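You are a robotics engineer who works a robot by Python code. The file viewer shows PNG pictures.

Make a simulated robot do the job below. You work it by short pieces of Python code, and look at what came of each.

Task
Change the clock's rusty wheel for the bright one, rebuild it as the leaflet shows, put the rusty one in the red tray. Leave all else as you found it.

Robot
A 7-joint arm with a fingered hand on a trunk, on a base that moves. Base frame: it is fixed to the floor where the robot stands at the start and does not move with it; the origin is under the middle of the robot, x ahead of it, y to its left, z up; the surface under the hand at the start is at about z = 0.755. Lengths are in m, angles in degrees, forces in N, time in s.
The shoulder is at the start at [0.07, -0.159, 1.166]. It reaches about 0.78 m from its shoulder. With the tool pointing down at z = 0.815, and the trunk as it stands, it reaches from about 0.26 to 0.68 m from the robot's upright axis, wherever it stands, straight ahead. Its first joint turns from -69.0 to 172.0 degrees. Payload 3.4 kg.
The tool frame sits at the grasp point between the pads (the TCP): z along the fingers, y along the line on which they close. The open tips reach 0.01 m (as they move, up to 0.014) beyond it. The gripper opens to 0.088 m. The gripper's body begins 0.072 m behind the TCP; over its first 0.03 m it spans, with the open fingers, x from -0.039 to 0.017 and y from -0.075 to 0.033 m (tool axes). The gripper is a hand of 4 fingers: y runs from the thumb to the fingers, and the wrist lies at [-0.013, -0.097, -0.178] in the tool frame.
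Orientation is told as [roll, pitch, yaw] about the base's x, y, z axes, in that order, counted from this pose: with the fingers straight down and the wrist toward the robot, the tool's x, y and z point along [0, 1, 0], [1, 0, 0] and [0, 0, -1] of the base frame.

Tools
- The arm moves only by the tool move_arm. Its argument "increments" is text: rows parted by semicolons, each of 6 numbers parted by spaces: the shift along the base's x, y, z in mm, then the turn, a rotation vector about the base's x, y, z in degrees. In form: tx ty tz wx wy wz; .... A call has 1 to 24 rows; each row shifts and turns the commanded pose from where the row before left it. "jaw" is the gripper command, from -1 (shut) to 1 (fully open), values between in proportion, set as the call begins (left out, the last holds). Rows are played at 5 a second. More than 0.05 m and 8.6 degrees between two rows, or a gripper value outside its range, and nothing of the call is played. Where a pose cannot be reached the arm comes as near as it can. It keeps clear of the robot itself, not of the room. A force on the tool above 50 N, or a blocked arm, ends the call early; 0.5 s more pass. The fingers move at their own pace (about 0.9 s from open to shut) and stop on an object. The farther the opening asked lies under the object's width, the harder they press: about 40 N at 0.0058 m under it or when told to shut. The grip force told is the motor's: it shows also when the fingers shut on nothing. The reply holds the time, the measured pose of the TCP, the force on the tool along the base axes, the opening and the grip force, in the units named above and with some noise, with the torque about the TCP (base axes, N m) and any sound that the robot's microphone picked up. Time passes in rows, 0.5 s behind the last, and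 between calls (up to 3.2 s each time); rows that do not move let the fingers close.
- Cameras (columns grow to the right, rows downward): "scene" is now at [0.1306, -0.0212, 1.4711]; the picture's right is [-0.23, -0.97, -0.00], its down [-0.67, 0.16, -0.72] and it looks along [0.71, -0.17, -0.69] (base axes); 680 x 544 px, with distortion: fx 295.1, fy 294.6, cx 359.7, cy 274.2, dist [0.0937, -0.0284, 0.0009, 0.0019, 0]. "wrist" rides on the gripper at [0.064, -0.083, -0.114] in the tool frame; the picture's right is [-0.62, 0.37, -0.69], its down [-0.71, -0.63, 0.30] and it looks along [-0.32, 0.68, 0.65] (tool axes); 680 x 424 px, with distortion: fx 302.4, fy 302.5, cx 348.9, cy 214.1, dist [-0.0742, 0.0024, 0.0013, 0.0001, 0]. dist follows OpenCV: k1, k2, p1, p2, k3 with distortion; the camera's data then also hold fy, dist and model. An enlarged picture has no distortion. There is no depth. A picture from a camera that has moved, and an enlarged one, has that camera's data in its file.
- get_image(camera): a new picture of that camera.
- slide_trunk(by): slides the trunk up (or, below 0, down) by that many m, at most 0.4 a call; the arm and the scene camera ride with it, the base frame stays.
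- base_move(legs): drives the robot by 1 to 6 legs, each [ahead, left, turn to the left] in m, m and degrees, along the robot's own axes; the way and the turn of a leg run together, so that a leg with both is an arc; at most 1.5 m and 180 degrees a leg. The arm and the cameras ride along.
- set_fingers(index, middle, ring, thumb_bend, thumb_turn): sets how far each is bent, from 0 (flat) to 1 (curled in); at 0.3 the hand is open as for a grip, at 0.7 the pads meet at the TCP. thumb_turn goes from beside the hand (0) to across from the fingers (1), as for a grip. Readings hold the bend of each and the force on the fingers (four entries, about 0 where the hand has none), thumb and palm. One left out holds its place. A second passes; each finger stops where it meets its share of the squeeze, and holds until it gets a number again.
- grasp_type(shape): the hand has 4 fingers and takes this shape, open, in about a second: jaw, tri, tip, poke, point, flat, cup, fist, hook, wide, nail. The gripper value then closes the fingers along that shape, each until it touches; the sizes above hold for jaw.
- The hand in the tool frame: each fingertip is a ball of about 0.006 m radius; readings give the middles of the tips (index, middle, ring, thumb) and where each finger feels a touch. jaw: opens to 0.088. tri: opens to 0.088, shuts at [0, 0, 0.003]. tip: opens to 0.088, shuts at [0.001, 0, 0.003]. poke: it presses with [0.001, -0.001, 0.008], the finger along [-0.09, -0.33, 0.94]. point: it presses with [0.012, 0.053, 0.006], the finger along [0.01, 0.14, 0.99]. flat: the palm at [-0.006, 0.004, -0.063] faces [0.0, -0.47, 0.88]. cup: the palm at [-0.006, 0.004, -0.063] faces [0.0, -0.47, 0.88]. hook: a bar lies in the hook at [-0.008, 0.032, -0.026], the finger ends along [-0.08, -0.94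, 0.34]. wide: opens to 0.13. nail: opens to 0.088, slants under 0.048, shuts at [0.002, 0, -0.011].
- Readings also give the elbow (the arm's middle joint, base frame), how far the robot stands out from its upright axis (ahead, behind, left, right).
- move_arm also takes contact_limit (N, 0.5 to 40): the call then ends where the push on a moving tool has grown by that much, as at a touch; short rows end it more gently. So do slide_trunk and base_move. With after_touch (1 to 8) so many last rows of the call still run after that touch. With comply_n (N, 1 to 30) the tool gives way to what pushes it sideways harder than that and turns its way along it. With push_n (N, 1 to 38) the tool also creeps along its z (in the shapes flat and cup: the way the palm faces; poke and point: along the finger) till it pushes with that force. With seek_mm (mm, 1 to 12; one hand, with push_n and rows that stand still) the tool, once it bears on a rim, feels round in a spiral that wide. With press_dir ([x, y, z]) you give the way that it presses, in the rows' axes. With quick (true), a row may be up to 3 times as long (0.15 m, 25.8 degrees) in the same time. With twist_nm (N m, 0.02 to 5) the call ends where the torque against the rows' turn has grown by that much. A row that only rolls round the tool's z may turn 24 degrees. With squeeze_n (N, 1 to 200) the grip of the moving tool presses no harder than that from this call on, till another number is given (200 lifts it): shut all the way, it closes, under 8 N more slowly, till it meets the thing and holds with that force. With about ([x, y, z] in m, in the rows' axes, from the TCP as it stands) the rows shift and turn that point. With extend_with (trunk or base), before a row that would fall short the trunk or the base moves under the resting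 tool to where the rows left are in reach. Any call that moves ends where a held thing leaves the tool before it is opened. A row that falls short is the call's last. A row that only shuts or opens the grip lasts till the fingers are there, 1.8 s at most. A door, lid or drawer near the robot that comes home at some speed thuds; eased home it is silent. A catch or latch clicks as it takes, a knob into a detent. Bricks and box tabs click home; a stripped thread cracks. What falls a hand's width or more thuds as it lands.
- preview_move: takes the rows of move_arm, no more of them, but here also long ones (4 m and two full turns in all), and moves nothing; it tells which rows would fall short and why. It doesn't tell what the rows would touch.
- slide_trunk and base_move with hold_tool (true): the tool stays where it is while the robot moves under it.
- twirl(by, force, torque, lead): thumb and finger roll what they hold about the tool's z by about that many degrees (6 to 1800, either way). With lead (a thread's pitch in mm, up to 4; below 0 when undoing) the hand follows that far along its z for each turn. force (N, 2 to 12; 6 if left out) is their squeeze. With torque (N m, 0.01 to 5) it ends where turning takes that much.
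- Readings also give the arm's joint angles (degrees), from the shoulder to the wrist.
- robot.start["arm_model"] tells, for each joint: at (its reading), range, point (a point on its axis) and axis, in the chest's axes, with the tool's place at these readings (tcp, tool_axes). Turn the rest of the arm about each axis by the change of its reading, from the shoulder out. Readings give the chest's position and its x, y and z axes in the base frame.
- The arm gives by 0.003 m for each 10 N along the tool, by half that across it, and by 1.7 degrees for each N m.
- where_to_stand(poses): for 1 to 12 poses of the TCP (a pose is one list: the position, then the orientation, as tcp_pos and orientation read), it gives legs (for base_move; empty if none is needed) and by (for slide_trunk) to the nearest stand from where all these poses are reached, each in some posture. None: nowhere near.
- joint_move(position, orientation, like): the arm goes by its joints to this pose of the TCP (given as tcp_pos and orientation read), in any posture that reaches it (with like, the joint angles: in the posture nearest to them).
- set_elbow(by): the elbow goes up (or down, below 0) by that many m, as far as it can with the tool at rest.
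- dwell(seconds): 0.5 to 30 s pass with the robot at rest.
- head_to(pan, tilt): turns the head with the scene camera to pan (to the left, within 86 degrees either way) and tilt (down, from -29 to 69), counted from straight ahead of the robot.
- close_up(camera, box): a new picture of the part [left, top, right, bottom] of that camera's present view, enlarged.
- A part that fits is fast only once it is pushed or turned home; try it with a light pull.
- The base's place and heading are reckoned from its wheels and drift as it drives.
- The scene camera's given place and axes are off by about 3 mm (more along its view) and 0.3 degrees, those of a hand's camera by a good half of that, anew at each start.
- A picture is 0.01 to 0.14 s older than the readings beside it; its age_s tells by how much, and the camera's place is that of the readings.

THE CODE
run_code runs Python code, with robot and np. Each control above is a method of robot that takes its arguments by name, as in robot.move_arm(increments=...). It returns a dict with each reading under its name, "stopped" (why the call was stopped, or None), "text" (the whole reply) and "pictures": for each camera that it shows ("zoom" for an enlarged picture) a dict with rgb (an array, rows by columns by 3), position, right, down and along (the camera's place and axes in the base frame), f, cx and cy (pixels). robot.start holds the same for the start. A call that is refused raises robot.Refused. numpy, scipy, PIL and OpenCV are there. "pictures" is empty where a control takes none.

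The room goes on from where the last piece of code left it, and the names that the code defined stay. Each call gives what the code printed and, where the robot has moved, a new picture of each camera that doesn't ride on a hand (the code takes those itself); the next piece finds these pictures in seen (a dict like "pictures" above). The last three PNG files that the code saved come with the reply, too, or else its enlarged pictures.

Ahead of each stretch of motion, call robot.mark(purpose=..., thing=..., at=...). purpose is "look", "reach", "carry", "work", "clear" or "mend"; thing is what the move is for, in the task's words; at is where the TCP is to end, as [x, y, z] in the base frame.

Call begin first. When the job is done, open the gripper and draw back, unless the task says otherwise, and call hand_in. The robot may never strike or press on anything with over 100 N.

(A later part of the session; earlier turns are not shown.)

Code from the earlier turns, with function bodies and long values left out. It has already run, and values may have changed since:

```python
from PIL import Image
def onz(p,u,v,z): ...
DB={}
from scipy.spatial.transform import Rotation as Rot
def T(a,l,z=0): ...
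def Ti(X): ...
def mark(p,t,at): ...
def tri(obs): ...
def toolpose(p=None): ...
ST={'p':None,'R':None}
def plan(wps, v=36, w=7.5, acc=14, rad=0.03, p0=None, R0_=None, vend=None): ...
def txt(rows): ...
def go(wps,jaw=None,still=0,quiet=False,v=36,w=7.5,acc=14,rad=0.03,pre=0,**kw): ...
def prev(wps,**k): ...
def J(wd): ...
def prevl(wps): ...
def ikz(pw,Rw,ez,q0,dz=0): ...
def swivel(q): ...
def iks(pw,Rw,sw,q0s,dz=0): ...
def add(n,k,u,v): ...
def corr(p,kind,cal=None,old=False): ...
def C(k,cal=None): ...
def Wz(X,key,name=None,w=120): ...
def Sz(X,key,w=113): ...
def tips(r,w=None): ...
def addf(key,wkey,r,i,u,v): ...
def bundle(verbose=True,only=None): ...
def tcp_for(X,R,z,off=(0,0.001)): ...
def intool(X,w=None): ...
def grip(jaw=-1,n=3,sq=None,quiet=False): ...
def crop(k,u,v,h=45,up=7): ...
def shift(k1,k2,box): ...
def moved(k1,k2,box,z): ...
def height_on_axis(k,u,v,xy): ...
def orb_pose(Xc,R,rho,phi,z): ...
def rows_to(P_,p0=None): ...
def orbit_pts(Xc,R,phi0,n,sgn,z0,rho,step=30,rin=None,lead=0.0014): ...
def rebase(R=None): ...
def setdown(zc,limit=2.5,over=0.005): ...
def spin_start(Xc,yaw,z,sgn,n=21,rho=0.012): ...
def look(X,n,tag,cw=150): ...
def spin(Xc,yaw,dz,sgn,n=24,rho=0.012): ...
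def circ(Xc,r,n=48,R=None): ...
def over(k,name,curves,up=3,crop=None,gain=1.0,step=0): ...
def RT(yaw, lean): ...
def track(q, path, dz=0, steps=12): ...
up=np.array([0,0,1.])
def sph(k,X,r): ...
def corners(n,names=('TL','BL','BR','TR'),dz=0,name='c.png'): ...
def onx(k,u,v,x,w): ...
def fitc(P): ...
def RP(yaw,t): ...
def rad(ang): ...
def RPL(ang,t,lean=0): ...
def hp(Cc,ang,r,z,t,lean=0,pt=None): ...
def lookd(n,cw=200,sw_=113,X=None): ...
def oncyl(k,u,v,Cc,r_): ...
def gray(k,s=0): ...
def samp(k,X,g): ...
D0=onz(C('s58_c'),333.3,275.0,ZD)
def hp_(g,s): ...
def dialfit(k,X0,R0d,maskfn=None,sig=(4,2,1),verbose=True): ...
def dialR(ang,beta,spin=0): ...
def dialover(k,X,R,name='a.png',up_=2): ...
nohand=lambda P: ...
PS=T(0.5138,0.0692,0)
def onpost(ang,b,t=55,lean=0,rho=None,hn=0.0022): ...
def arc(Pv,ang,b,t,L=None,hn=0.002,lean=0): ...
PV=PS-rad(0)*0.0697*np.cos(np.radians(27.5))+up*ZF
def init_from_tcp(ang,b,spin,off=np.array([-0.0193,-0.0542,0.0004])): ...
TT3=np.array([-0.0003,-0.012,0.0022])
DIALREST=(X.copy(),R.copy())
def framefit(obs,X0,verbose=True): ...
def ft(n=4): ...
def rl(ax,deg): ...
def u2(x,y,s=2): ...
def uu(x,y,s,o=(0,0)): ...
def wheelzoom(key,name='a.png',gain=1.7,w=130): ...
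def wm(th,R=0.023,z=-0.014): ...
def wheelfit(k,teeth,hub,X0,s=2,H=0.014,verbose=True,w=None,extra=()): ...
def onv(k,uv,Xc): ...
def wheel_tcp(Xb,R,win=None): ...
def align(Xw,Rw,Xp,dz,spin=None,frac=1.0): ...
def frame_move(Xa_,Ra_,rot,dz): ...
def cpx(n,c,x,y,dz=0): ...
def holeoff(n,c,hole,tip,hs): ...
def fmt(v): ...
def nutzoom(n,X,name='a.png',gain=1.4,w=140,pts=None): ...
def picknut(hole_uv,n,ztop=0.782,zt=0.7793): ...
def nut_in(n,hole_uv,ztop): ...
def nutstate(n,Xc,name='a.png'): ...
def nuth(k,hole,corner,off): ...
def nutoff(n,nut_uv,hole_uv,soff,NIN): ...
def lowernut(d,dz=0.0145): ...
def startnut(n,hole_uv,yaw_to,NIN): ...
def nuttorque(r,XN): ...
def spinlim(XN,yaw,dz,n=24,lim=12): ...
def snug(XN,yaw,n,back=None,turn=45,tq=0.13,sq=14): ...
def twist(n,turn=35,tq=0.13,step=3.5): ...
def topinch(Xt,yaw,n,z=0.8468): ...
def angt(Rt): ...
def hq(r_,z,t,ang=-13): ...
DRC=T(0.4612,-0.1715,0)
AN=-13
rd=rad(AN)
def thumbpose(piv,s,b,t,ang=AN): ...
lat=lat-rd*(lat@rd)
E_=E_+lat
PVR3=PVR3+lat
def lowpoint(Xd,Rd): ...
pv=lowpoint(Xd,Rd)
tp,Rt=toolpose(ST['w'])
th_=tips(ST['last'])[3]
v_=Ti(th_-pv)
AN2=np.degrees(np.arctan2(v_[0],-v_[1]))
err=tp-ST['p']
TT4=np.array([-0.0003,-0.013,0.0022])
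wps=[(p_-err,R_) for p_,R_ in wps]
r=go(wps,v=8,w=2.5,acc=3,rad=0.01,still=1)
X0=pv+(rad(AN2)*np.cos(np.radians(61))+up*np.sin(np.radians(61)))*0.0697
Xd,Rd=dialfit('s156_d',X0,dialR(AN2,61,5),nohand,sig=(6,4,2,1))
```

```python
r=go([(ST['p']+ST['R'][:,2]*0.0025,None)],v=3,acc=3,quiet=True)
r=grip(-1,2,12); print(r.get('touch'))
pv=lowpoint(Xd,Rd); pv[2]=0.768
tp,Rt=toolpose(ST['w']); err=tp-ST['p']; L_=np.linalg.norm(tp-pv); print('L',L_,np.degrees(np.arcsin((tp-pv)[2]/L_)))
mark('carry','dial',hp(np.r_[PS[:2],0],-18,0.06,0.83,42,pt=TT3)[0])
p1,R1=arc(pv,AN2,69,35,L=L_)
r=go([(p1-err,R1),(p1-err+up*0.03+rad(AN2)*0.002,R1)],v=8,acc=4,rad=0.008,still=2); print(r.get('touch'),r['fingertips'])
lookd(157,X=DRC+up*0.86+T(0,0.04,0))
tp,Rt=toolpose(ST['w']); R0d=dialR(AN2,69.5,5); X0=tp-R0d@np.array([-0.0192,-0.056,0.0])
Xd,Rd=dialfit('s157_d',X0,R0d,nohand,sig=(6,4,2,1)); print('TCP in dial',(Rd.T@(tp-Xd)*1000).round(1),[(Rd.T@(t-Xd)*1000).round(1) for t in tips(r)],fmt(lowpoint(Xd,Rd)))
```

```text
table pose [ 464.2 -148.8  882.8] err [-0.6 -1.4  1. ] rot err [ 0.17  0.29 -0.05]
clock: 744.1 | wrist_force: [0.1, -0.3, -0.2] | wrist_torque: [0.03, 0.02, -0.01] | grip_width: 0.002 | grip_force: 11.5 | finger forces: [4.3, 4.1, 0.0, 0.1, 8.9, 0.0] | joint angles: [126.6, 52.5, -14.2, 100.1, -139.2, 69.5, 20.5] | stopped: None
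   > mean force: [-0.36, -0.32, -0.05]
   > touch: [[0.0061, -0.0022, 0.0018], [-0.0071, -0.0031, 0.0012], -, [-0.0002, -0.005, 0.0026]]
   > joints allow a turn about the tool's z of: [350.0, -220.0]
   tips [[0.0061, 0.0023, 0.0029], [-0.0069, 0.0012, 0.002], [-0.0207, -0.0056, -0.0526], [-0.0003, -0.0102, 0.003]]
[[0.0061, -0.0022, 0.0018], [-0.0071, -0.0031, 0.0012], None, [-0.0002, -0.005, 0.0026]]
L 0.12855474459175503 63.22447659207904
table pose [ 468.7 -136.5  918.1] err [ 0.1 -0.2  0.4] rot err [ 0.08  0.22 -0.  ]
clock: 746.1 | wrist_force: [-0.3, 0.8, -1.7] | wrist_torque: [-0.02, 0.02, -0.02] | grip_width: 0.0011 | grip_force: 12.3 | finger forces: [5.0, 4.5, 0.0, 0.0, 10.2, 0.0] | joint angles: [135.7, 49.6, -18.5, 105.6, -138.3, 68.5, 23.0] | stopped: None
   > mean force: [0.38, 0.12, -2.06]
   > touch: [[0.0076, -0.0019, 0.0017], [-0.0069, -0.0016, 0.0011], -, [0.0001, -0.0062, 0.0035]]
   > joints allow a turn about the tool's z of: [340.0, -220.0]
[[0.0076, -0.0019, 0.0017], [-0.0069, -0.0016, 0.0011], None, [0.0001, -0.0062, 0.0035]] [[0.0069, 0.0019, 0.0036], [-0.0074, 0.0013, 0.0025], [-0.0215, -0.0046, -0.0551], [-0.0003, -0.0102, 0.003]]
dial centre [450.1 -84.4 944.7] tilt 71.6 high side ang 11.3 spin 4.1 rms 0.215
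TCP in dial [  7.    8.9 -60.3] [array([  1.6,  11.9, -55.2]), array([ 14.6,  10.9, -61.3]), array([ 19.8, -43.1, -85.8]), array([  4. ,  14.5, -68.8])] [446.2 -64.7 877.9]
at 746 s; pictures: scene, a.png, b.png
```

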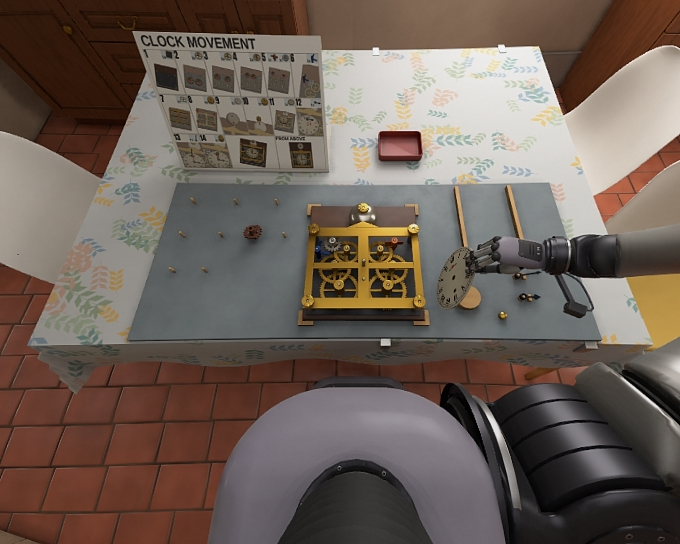

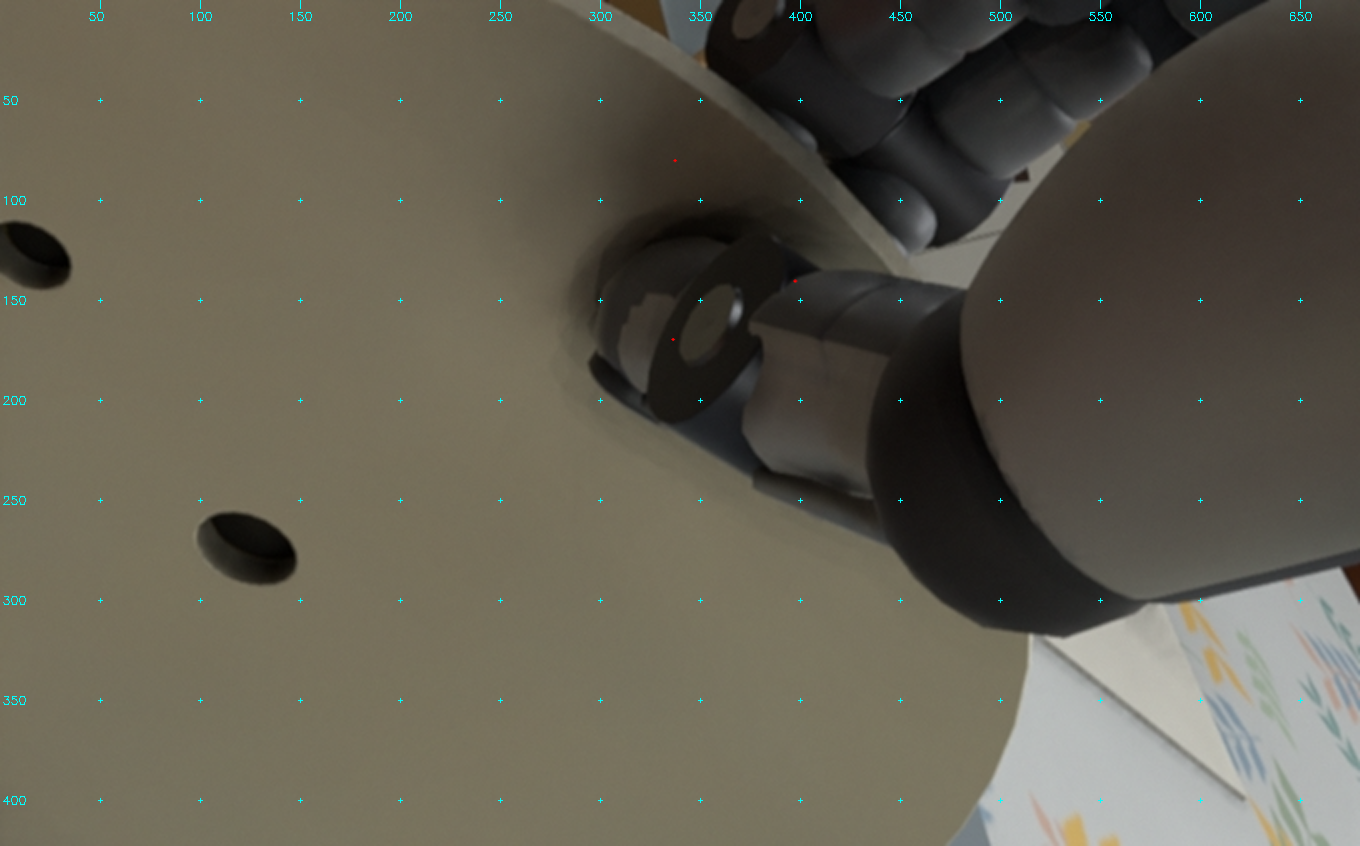

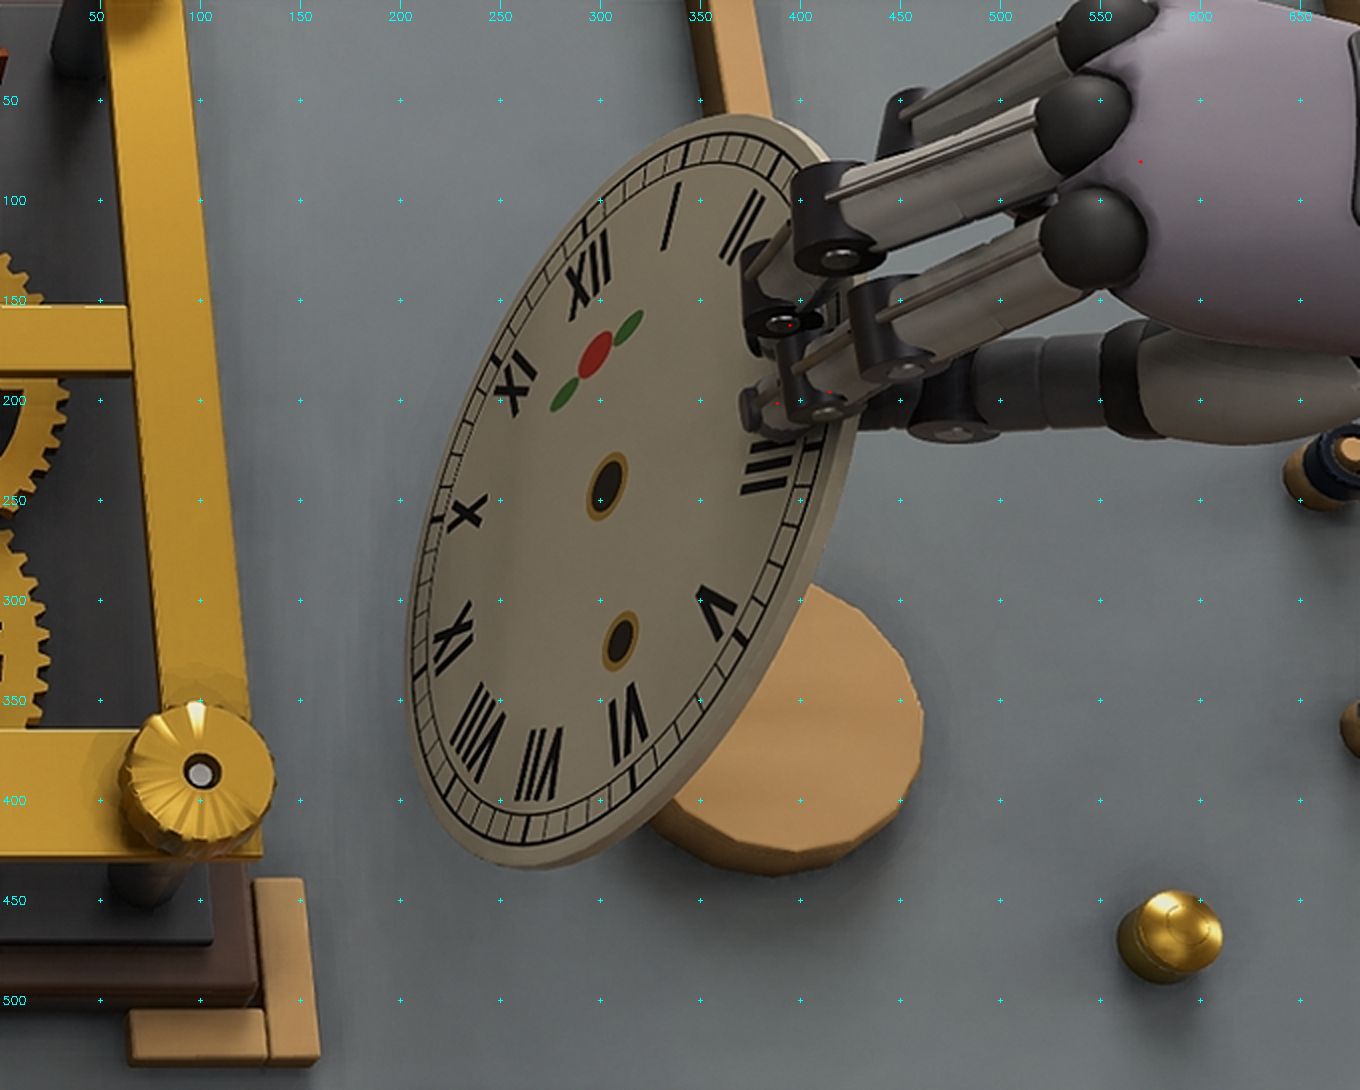

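```python
import inspect,time
p=robot.get_image(camera='scene')['pictures']['scene']; DB['s158']=p
Image.fromarray(p['rgb']).resize((1360,1088),Image.LANCZOS).save('c.png')
Image.fromarray(DB['w157_d']['rgb'] if 'w157_d' in DB else ST['w']['rgb']).save('a.png')
Image.fromarray(DB['s157_d']['rgb']).save('b.png')
print(DB['s157_d']['rgb'].shape, sorted([k for k in DB if k[1:4] in('155','156','157','154','153')]))
```

```text
(545, 680, 3) ['s153_d', 's154_d', 's155_d', 's156_d', 's157_d', 'w153', 'w153_d', 'w154', 'w154_d', 'w155', 'w155_d', 'w156', 'w156_d', 'w157', 'w157_d']
at 746 s; pictures: c.png, a.png, b.png
```

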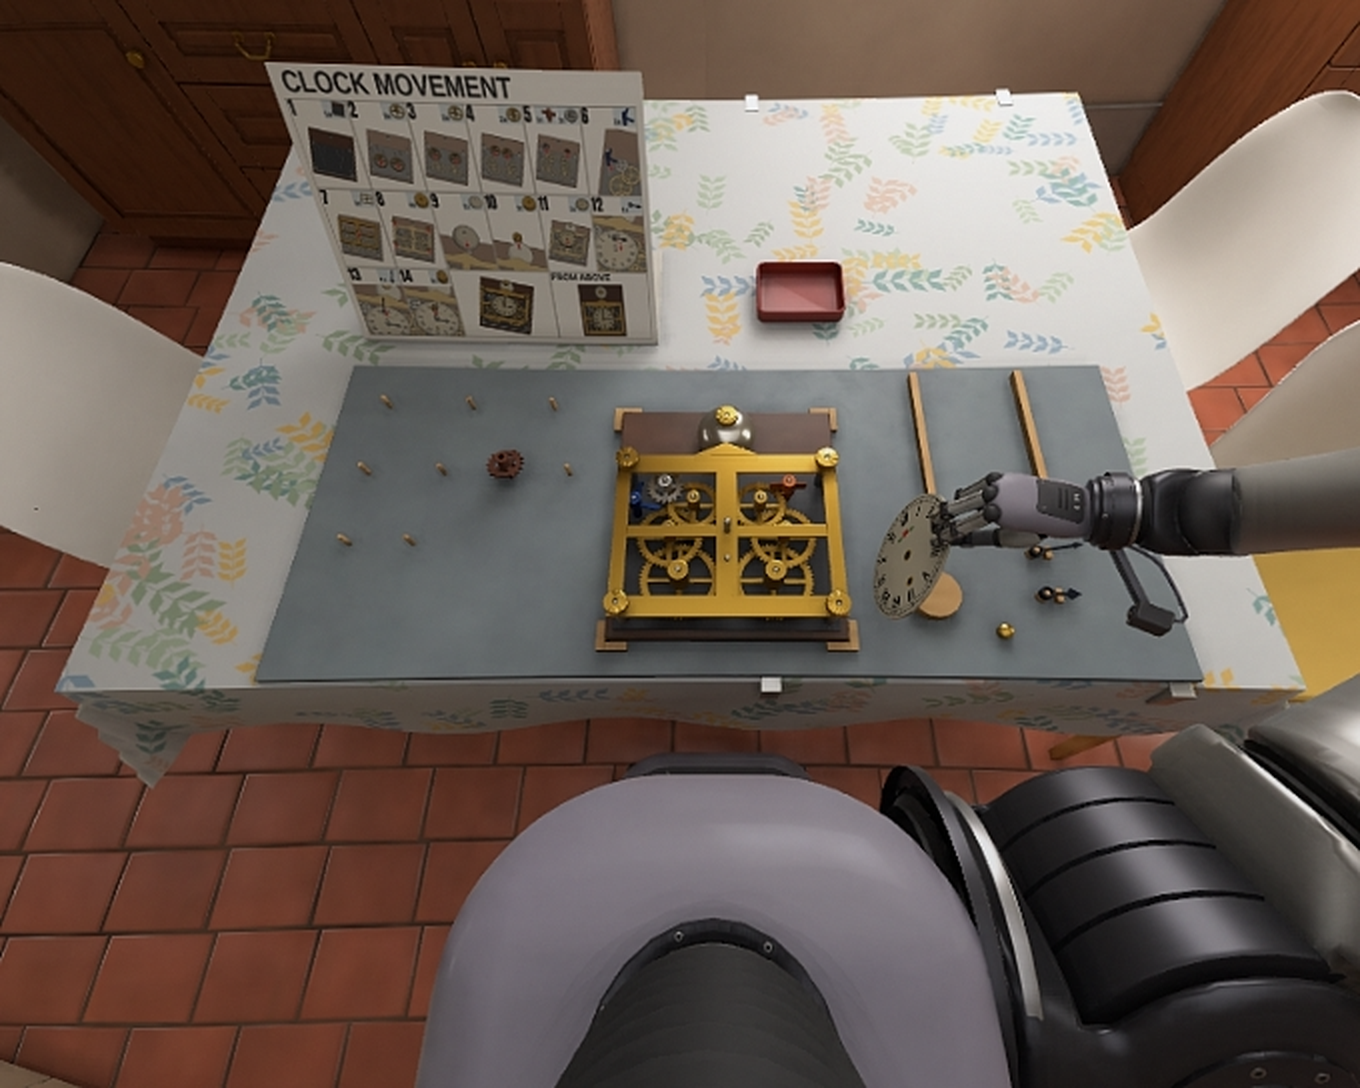

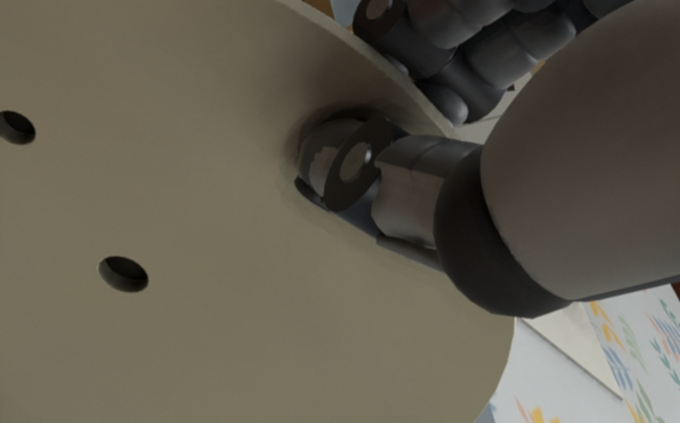

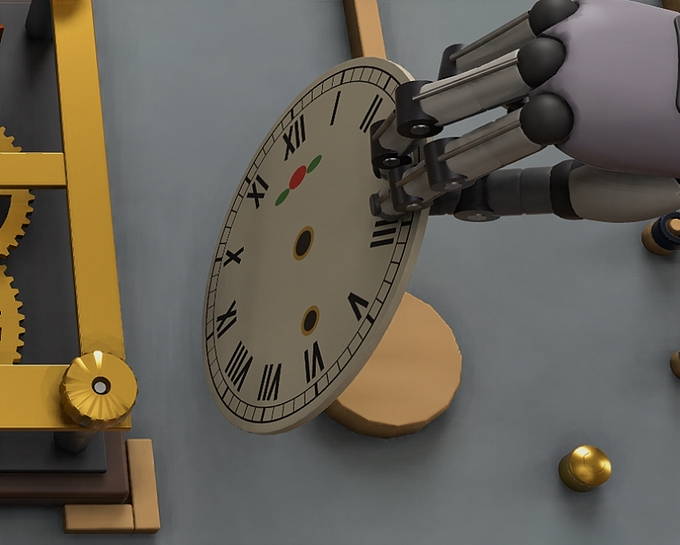

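```python
ks,kw='s157_d','w157_d'
for wc,wk in [((15,126),(122,274)),((122,274),(15,126))]:
    Xc,e1=tri([(C(ks),303.5,243.5),(C(kw),*wc)]); Xk,e2=tri([(C(ks),310.3,319),(C(kw),*wk)])
    print((Ti(Xc)*1000).round(1),e1,(Ti(Xk)*1000).round(1),e2,np.linalg.norm(Xc-Xk)*1000)
Xc,e1=tri([(C(ks),303.5,243.5),(C(kw),15,126)])
best=None
for b in (55,62,70):
  for ang in (-12,-20):
    for sp in (0,5):
        X,R=dialfit(ks,Xc,dialR(ang,b,sp),nohand,sig=(5,3,1.5))
Xd,Rd=X,R
```

```text
[ 453.8 -114.7  870.3] [np.float64(12.84), np.float64(12.84)] [ 457.2 -126.3  858.6] [np.float64(12.97), np.float64(12.97)] 16.88669151915478
[ 473.4 -122.5  858. ] [np.float64(0.44), np.float64(0.44)] [ 440.4 -117.5  867.9] [np.float64(0.09), np.float64(0.09)] 34.84625291126399
dial centre [435.3 -96.6 929.9] tilt 74.6 high side ang -7.0 spin 0.4 rms 0.199
dial centre [435.3 -96.6 929.8] tilt 74.6 high side ang -7.0 spin 0.4 rms 0.199
dial centre [ 517.2 -160.9  723.3] tilt 38.1 high side ang -21.2 spin 13.2 rms 0.206
dial centre [ 519.  -162.8  721.6] tilt 44.1 high side ang -16.9 spin 11.1 rms 0.209
dial centre [435.3 -96.6 929.8] tilt 74.6 high side ang -7.0 spin 0.4 rms 0.199
dial centre [435.3 -96.6 929.8] tilt 74.6 high side ang -7.0 spin 0.4 rms 0.199
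dial centre [ 516.5 -161.2  723.9] tilt 53.4 high side ang -13.8 spin 11.3 rms 0.209
dial centre [ 514.7 -158.9  729.2] tilt 38.6 high side ang -21.7 spin 13.3 rms 0.206
dial centre [435.3 -96.6 929.8] tilt 74.6 high side ang -7.0 spin 0.4 rms 0.199
dial centre [ 475.4 -130.1  810.7] tilt 46.5 high side ang -19.1 spin 12.2 rms 0.203
dial centre [430.7 -96.6 924.5] tilt 72.3 high side ang -20.6 spin 9.2 rms 0.203
dial centre [ 516.4 -161.1  724.1] tilt 53.4 high side ang -13.8 spin 11.3 rms 0.209
at 746 s; pictures: none, as the robot has not moved
```

```python
Xc,e1=tri([(C(ks),303.5,243.5),(C(kw),122,274)]); Xk,e2=tri([(C(ks),310.3,319),(C(kw),15,126)])
ex=(Xc-Xk)/np.linalg.norm(Xc-Xk)
print(Ti(ex))
for b in (62,70,78):
    # normal perpendicular to ex, tilt b
    best=min(np.arange(-40,20,0.5),key=lambda an:abs(dialR(an,b,0)[:,2]@ex))
    n=dialR(best,b,0)[:,2]; R_=np.c_[ex,np.cross(n,ex),n]
    R_=Rot.from_matrix(R_).as_matrix()
    print(b,best)
    X,R=dialfit(ks,Xc+n*0.002,R_,nohand,sig=(5,3,1.5))
dialover(ks,X,R,'a.png');dialover(kw,X,R,'b.png')
tp,Rt=toolpose(ST['w']); print(R.T@(tp-X)*1000)
```

```text
[ 0.94847788 -0.14328758 -0.28259224]
62 -17.5
dial centre [ 472.7 -121.9  858.9] tilt 73.6 high side ang -12.8 spin 3.6 rms 0.109
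70 -14.5
dial centre [ 472.7 -121.9  858.9] tilt 73.6 high side ang -12.8 spin 3.6 rms 0.109
78 -12.0
dial centre [ 472.7 -121.9  858.9] tilt 73.6 high side ang -12.8 spin 3.6 rms 0.109
[-17.77759447 -58.40719545   2.21759147]
at 746 s; pictures: a.png, b.png
```

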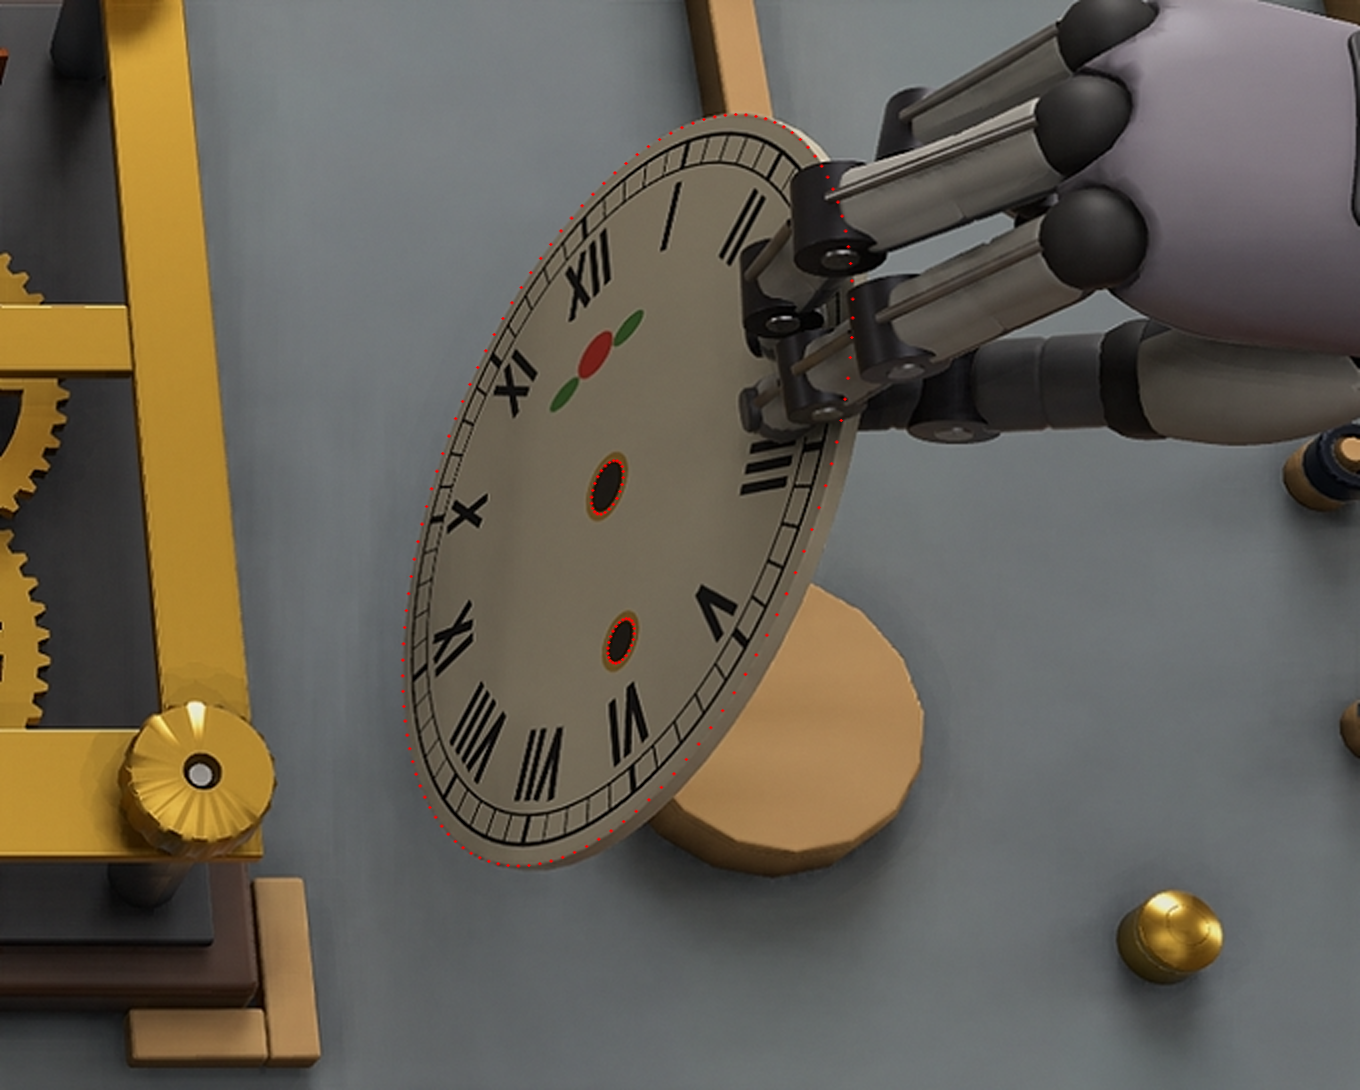

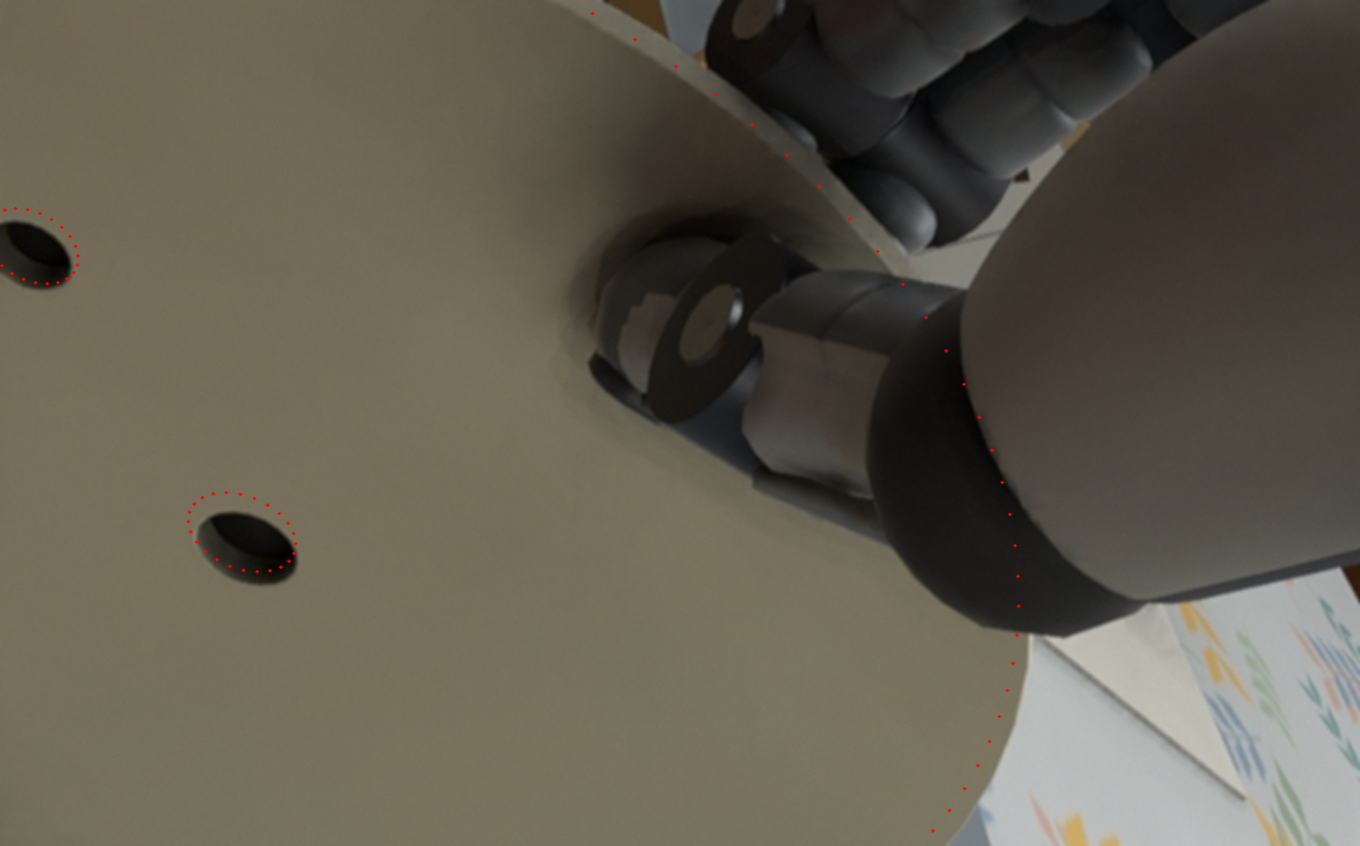

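```python
Xd,Rd=X,R
print([k for k in DB if k[1:3] in ('58','59','60','61','62','63','64','65','66','67') and (len(k)==3 or k[3]=='_')])
Image.fromarray(DB['w66_d']['rgb']).resize((1360,848),Image.LANCZOS).save('a.png')
Sz(PS+up*0.845,'s158_c',w=113); Image.fromarray(DB['s158_c']['rgb']).resize((1360,1090),Image.LANCZOS).save('b.png')
Image.fromarray(DB['s58_c']['rgb']).resize((1360,1090),Image.LANCZOS).save('c.png')
print(Ti(PS)*1000,Ti(D0)*1000)
```

```text
['w58', 'w58_h', 's58_h', 's58_r', 's58_c', 'w59', 'w59_f', 's59_f', 'w60', 'w60_f', 's60_f', 'w61', 'w61_d', 's61_d', 'w62', 'w62_d', 's62_d', 'w63', 'w63_d', 's63_d', 'w64', 'w64_d', 's64_d', 'w65', 'w65_d', 's65_d', 'w66', 'w66_d', 's66_d', 'w67', 'w67_d', 's67_d']
[513.8  69.2   0. ] [514.65538498  68.71668931 837.3       ]
at 746 s; pictures: a.png, b.png, c.png
```

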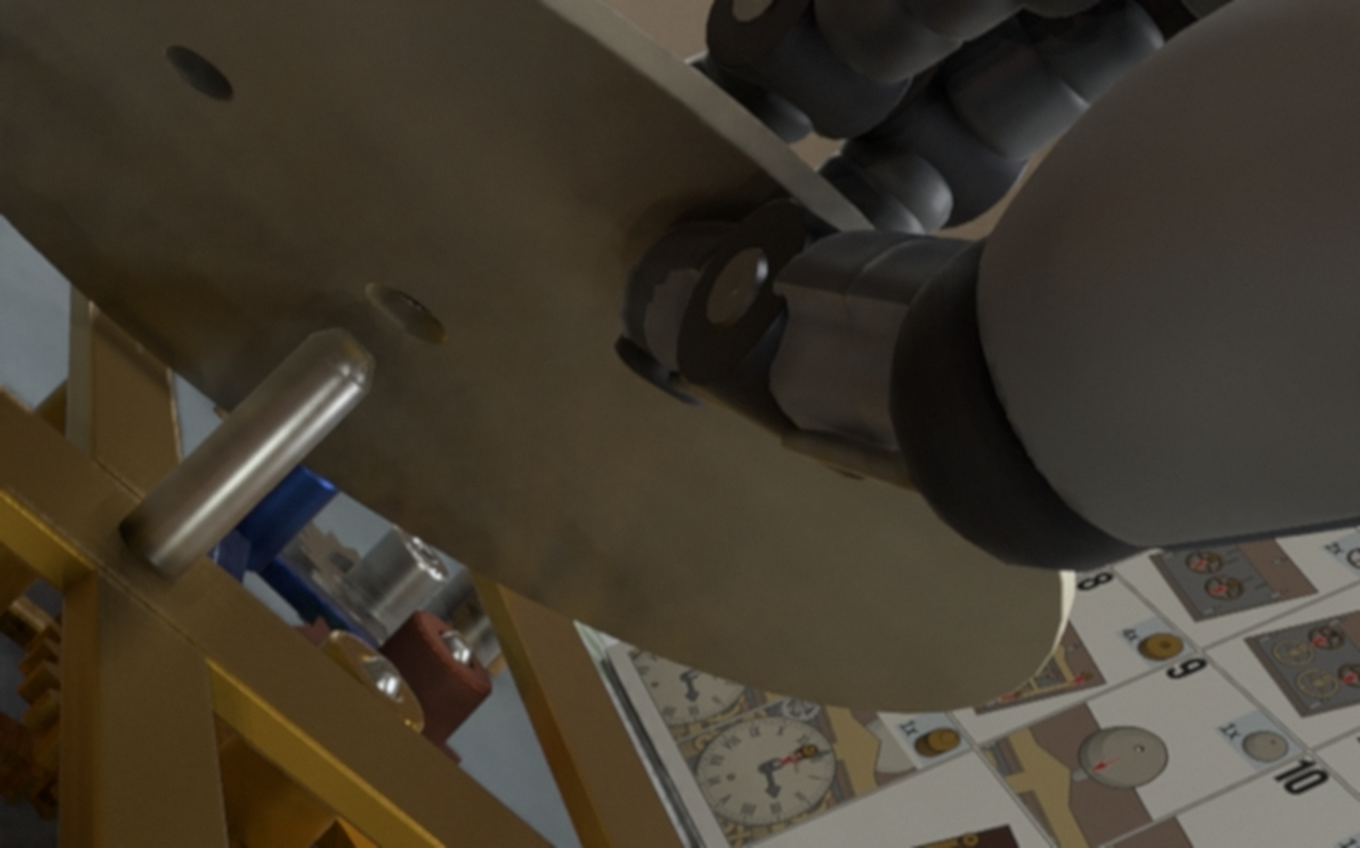

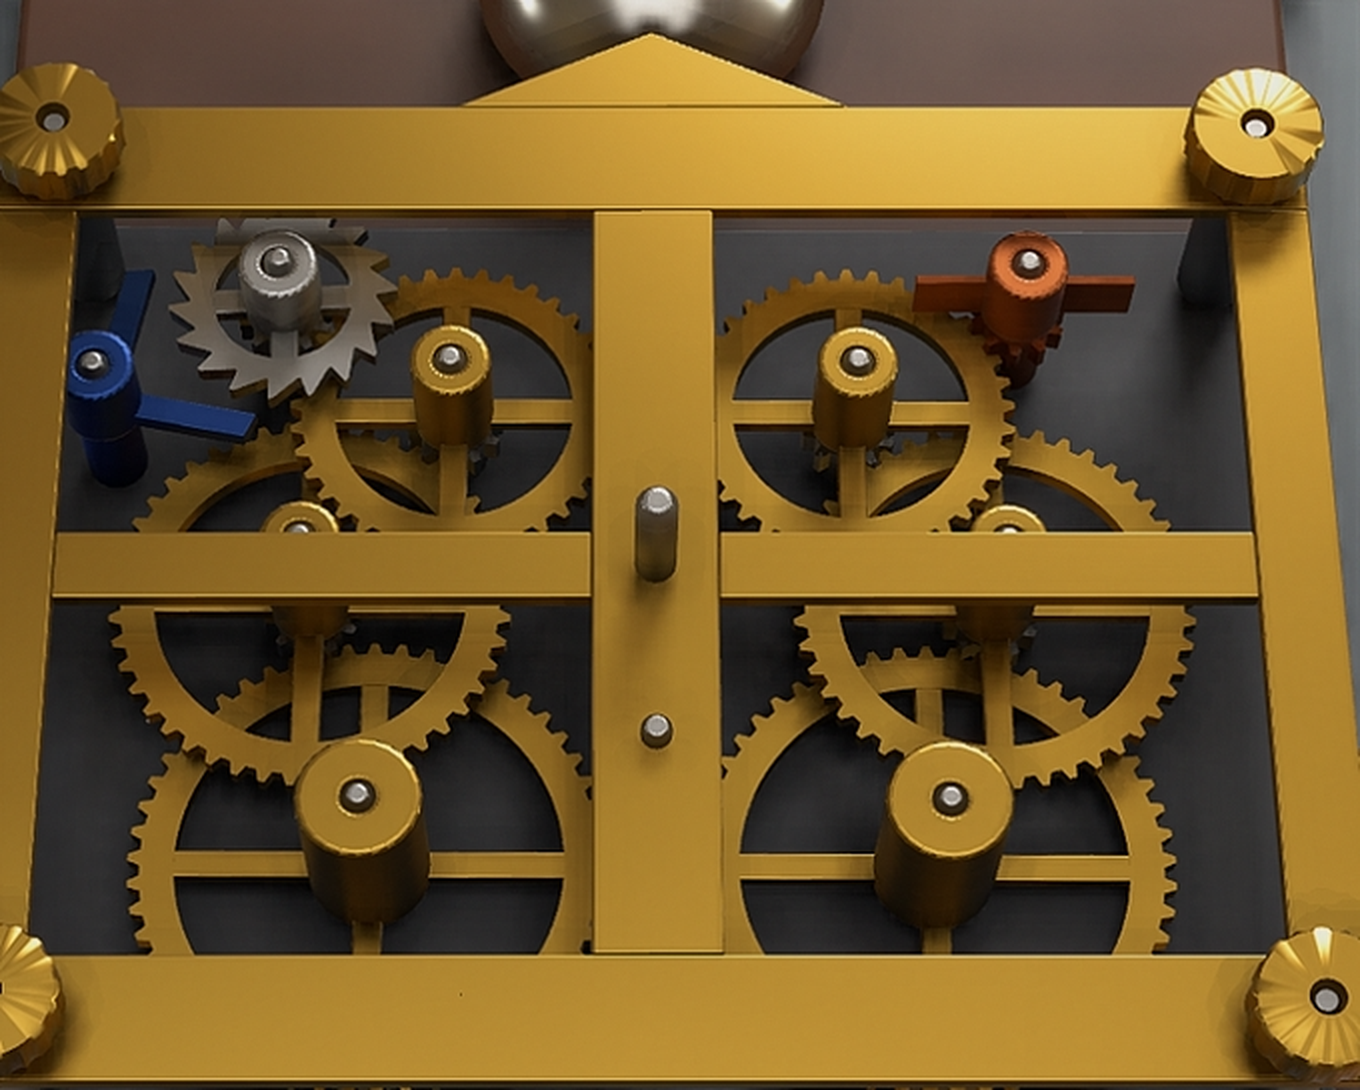

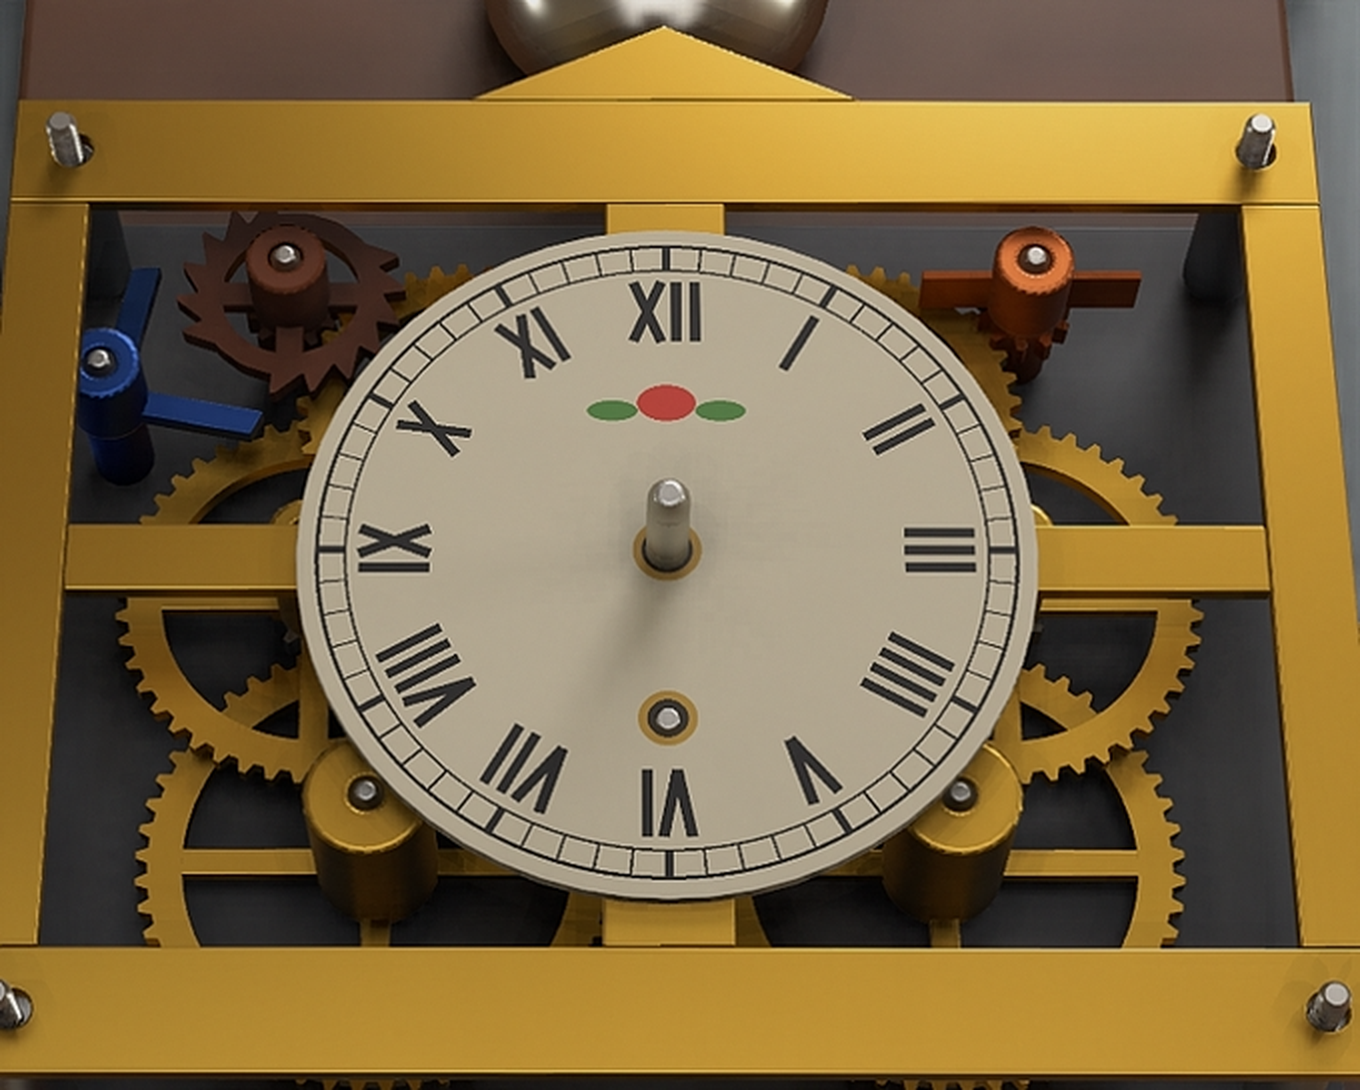

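```python
c=C('s158_c'); print('post base',(Ti(onz(c,656/2,561/2,0.8353))*1000).round(1),'tip',(Ti(onz(c,657/2,497/2,0.863))*1000).round(1),'key',(Ti(onz(c,656.5/2,724/2,0.8395))*1000).round(1))
print('bar',(Ti(onz(c,300/2,534/2,0.8353))*1000).round(1),(Ti(onz(c,300/2,598/2,0.8353))*1000).round(1))
L2=0.1307;HN=0.0062
A0=arc(PV,0.5,73.6,35,L2,HN); print((Ti(A0[0])*1000).round(1))
path=[(T(0.476,-0.130,0.988),RPL(-9,35)),(T(0.5130,-0.03,1.003),RPL(0.5,35)),(T(0.5138,0.088,1.003),RPL(0.5,35)),(A0[0]+up*0.006,A0[1])]
rest=[arc(PV,0.5,60,41,0.130,HN),arc(PV,0.5,45,48,0.1295,HN),arc(PV,0.5,29,55,0.129,HN),onpost(-16.5,13,55,rho=0.0595,hn=0.005)]
print(prevl(path+rest))
q=np.array(ST['last']['joint angles'])
for o in track(q,path+rest): print(o)
print(len(plan(path,25,7.5,10,0.025)[0]))
```

```text
post base [514.7  69.3 835.3] tip [514.2  69.5 863. ] key [479.4  69.5 839.5]
bar [520.5 136.7 835.3] [507.1 136.3 835.3]
[514.1 100.1 962.4]
every row is in reach
(array([ 149.,   42.,  -24.,  110., -138.,   74.,   30.]), np.float64(0.0), 18)
(array([ 140.,   33.,   -4.,  109., -133.,   69.,   34.]), np.float64(0.0), 22)
(array([ 135.,   25.,   12.,  115., -119.,   53.,   31.]), np.float64(0.0), 27)
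(array([ 128.,   24.,   15.,  113., -117.,   51.,   26.]), np.float64(0.0), 28)
(array([ 122.,   29.,   13.,  109., -121.,   59.,   23.]), np.float64(0.0), 28)
(array([ 114.,   33.,   13.,  102., -124.,   68.,   21.]), np.float64(0.0), 28)
(array([ 102.,   35.,   15.,   93., -126.,   79.,   19.]), np.float64(0.0), 26)
(array([  97.,   44.,   16.,  103., -115.,   70.,    3.]), np.float64(0.0), 29)
16
at 746 s; pictures: scene
```

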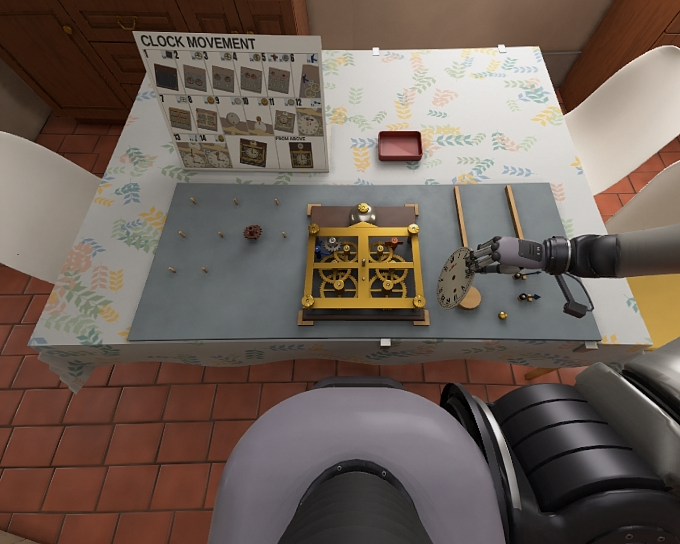

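```python
mark('carry','dial',onpost(-16.5,13,55,rho=0.0595,hn=0.005)[0])
r=go(path,v=25,acc=10,rad=0.025,still=2); print(r.get('touch'),r.get('mean force'))
lookd(159,X=PS+up*0.90+T(0,0.03,0),sw_=130)
tp,Rt=toolpose(ST['w'])
R_=dialR(-0.7,73.6,-16.4+0.7+16.4*2-0); R_=dialR(-0.7,73.6,15.7)
X_=tp-R_@np.array([-0.0178,-0.0584,0.0022])
Xd,Rd=dialfit('s159_d',X_,R_,nohand,sig=(5,3,1.5)); dialover('s159_d',Xd,Rd,'b.png'); print((Rd.T@(tp-Xd)*1000).round(1),(Ti(lowpoint(Xd,Rd))*1000).round(1))
```

```text
table pose [514.1  98.9 968.6] err [ 0.  -1.2  0.1] rot err [0.14 0.1  0.04]
clock: 749.8 | wrist_force: [-0.1, -0.4, -2.1] | wrist_torque: [-0.01, 0.02, 0.0] | grip_width: 0.0015 | grip_force: 11.8 | finger forces: [4.9, 4.5, 0.0, 0.1, 10.0, 0.1] | joint angles: [127.3, 24.9, 15.6, 112.8, -117.7, 51.0, 26.6] | stopped: None
   > mean force: [-0.22, 0.37, -1.97]
   > touch: [[0.0051, -0.0029, 0.0014], [-0.0075, -0.0035, 0.0016], -, [-0.0001, -0.0063, 0.0026]]
   > joints allow a turn about the tool's z of: [140.0, -140.0]
[[0.0051, -0.0029, 0.0014], [-0.0075, -0.0035, 0.0016], None, [-0.0001, -0.0063, 0.0026]] [-0.22, 0.37, -1.97]
dial centre [515.1 112.6 909.4] tilt 75.3 high side ang -7.0 spin 11.2 rms 0.216
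[-18.3 -57.9   1.8] [517.1 128.3 841.4]
at 750 s; pictures: scene, a.png, b.png
```

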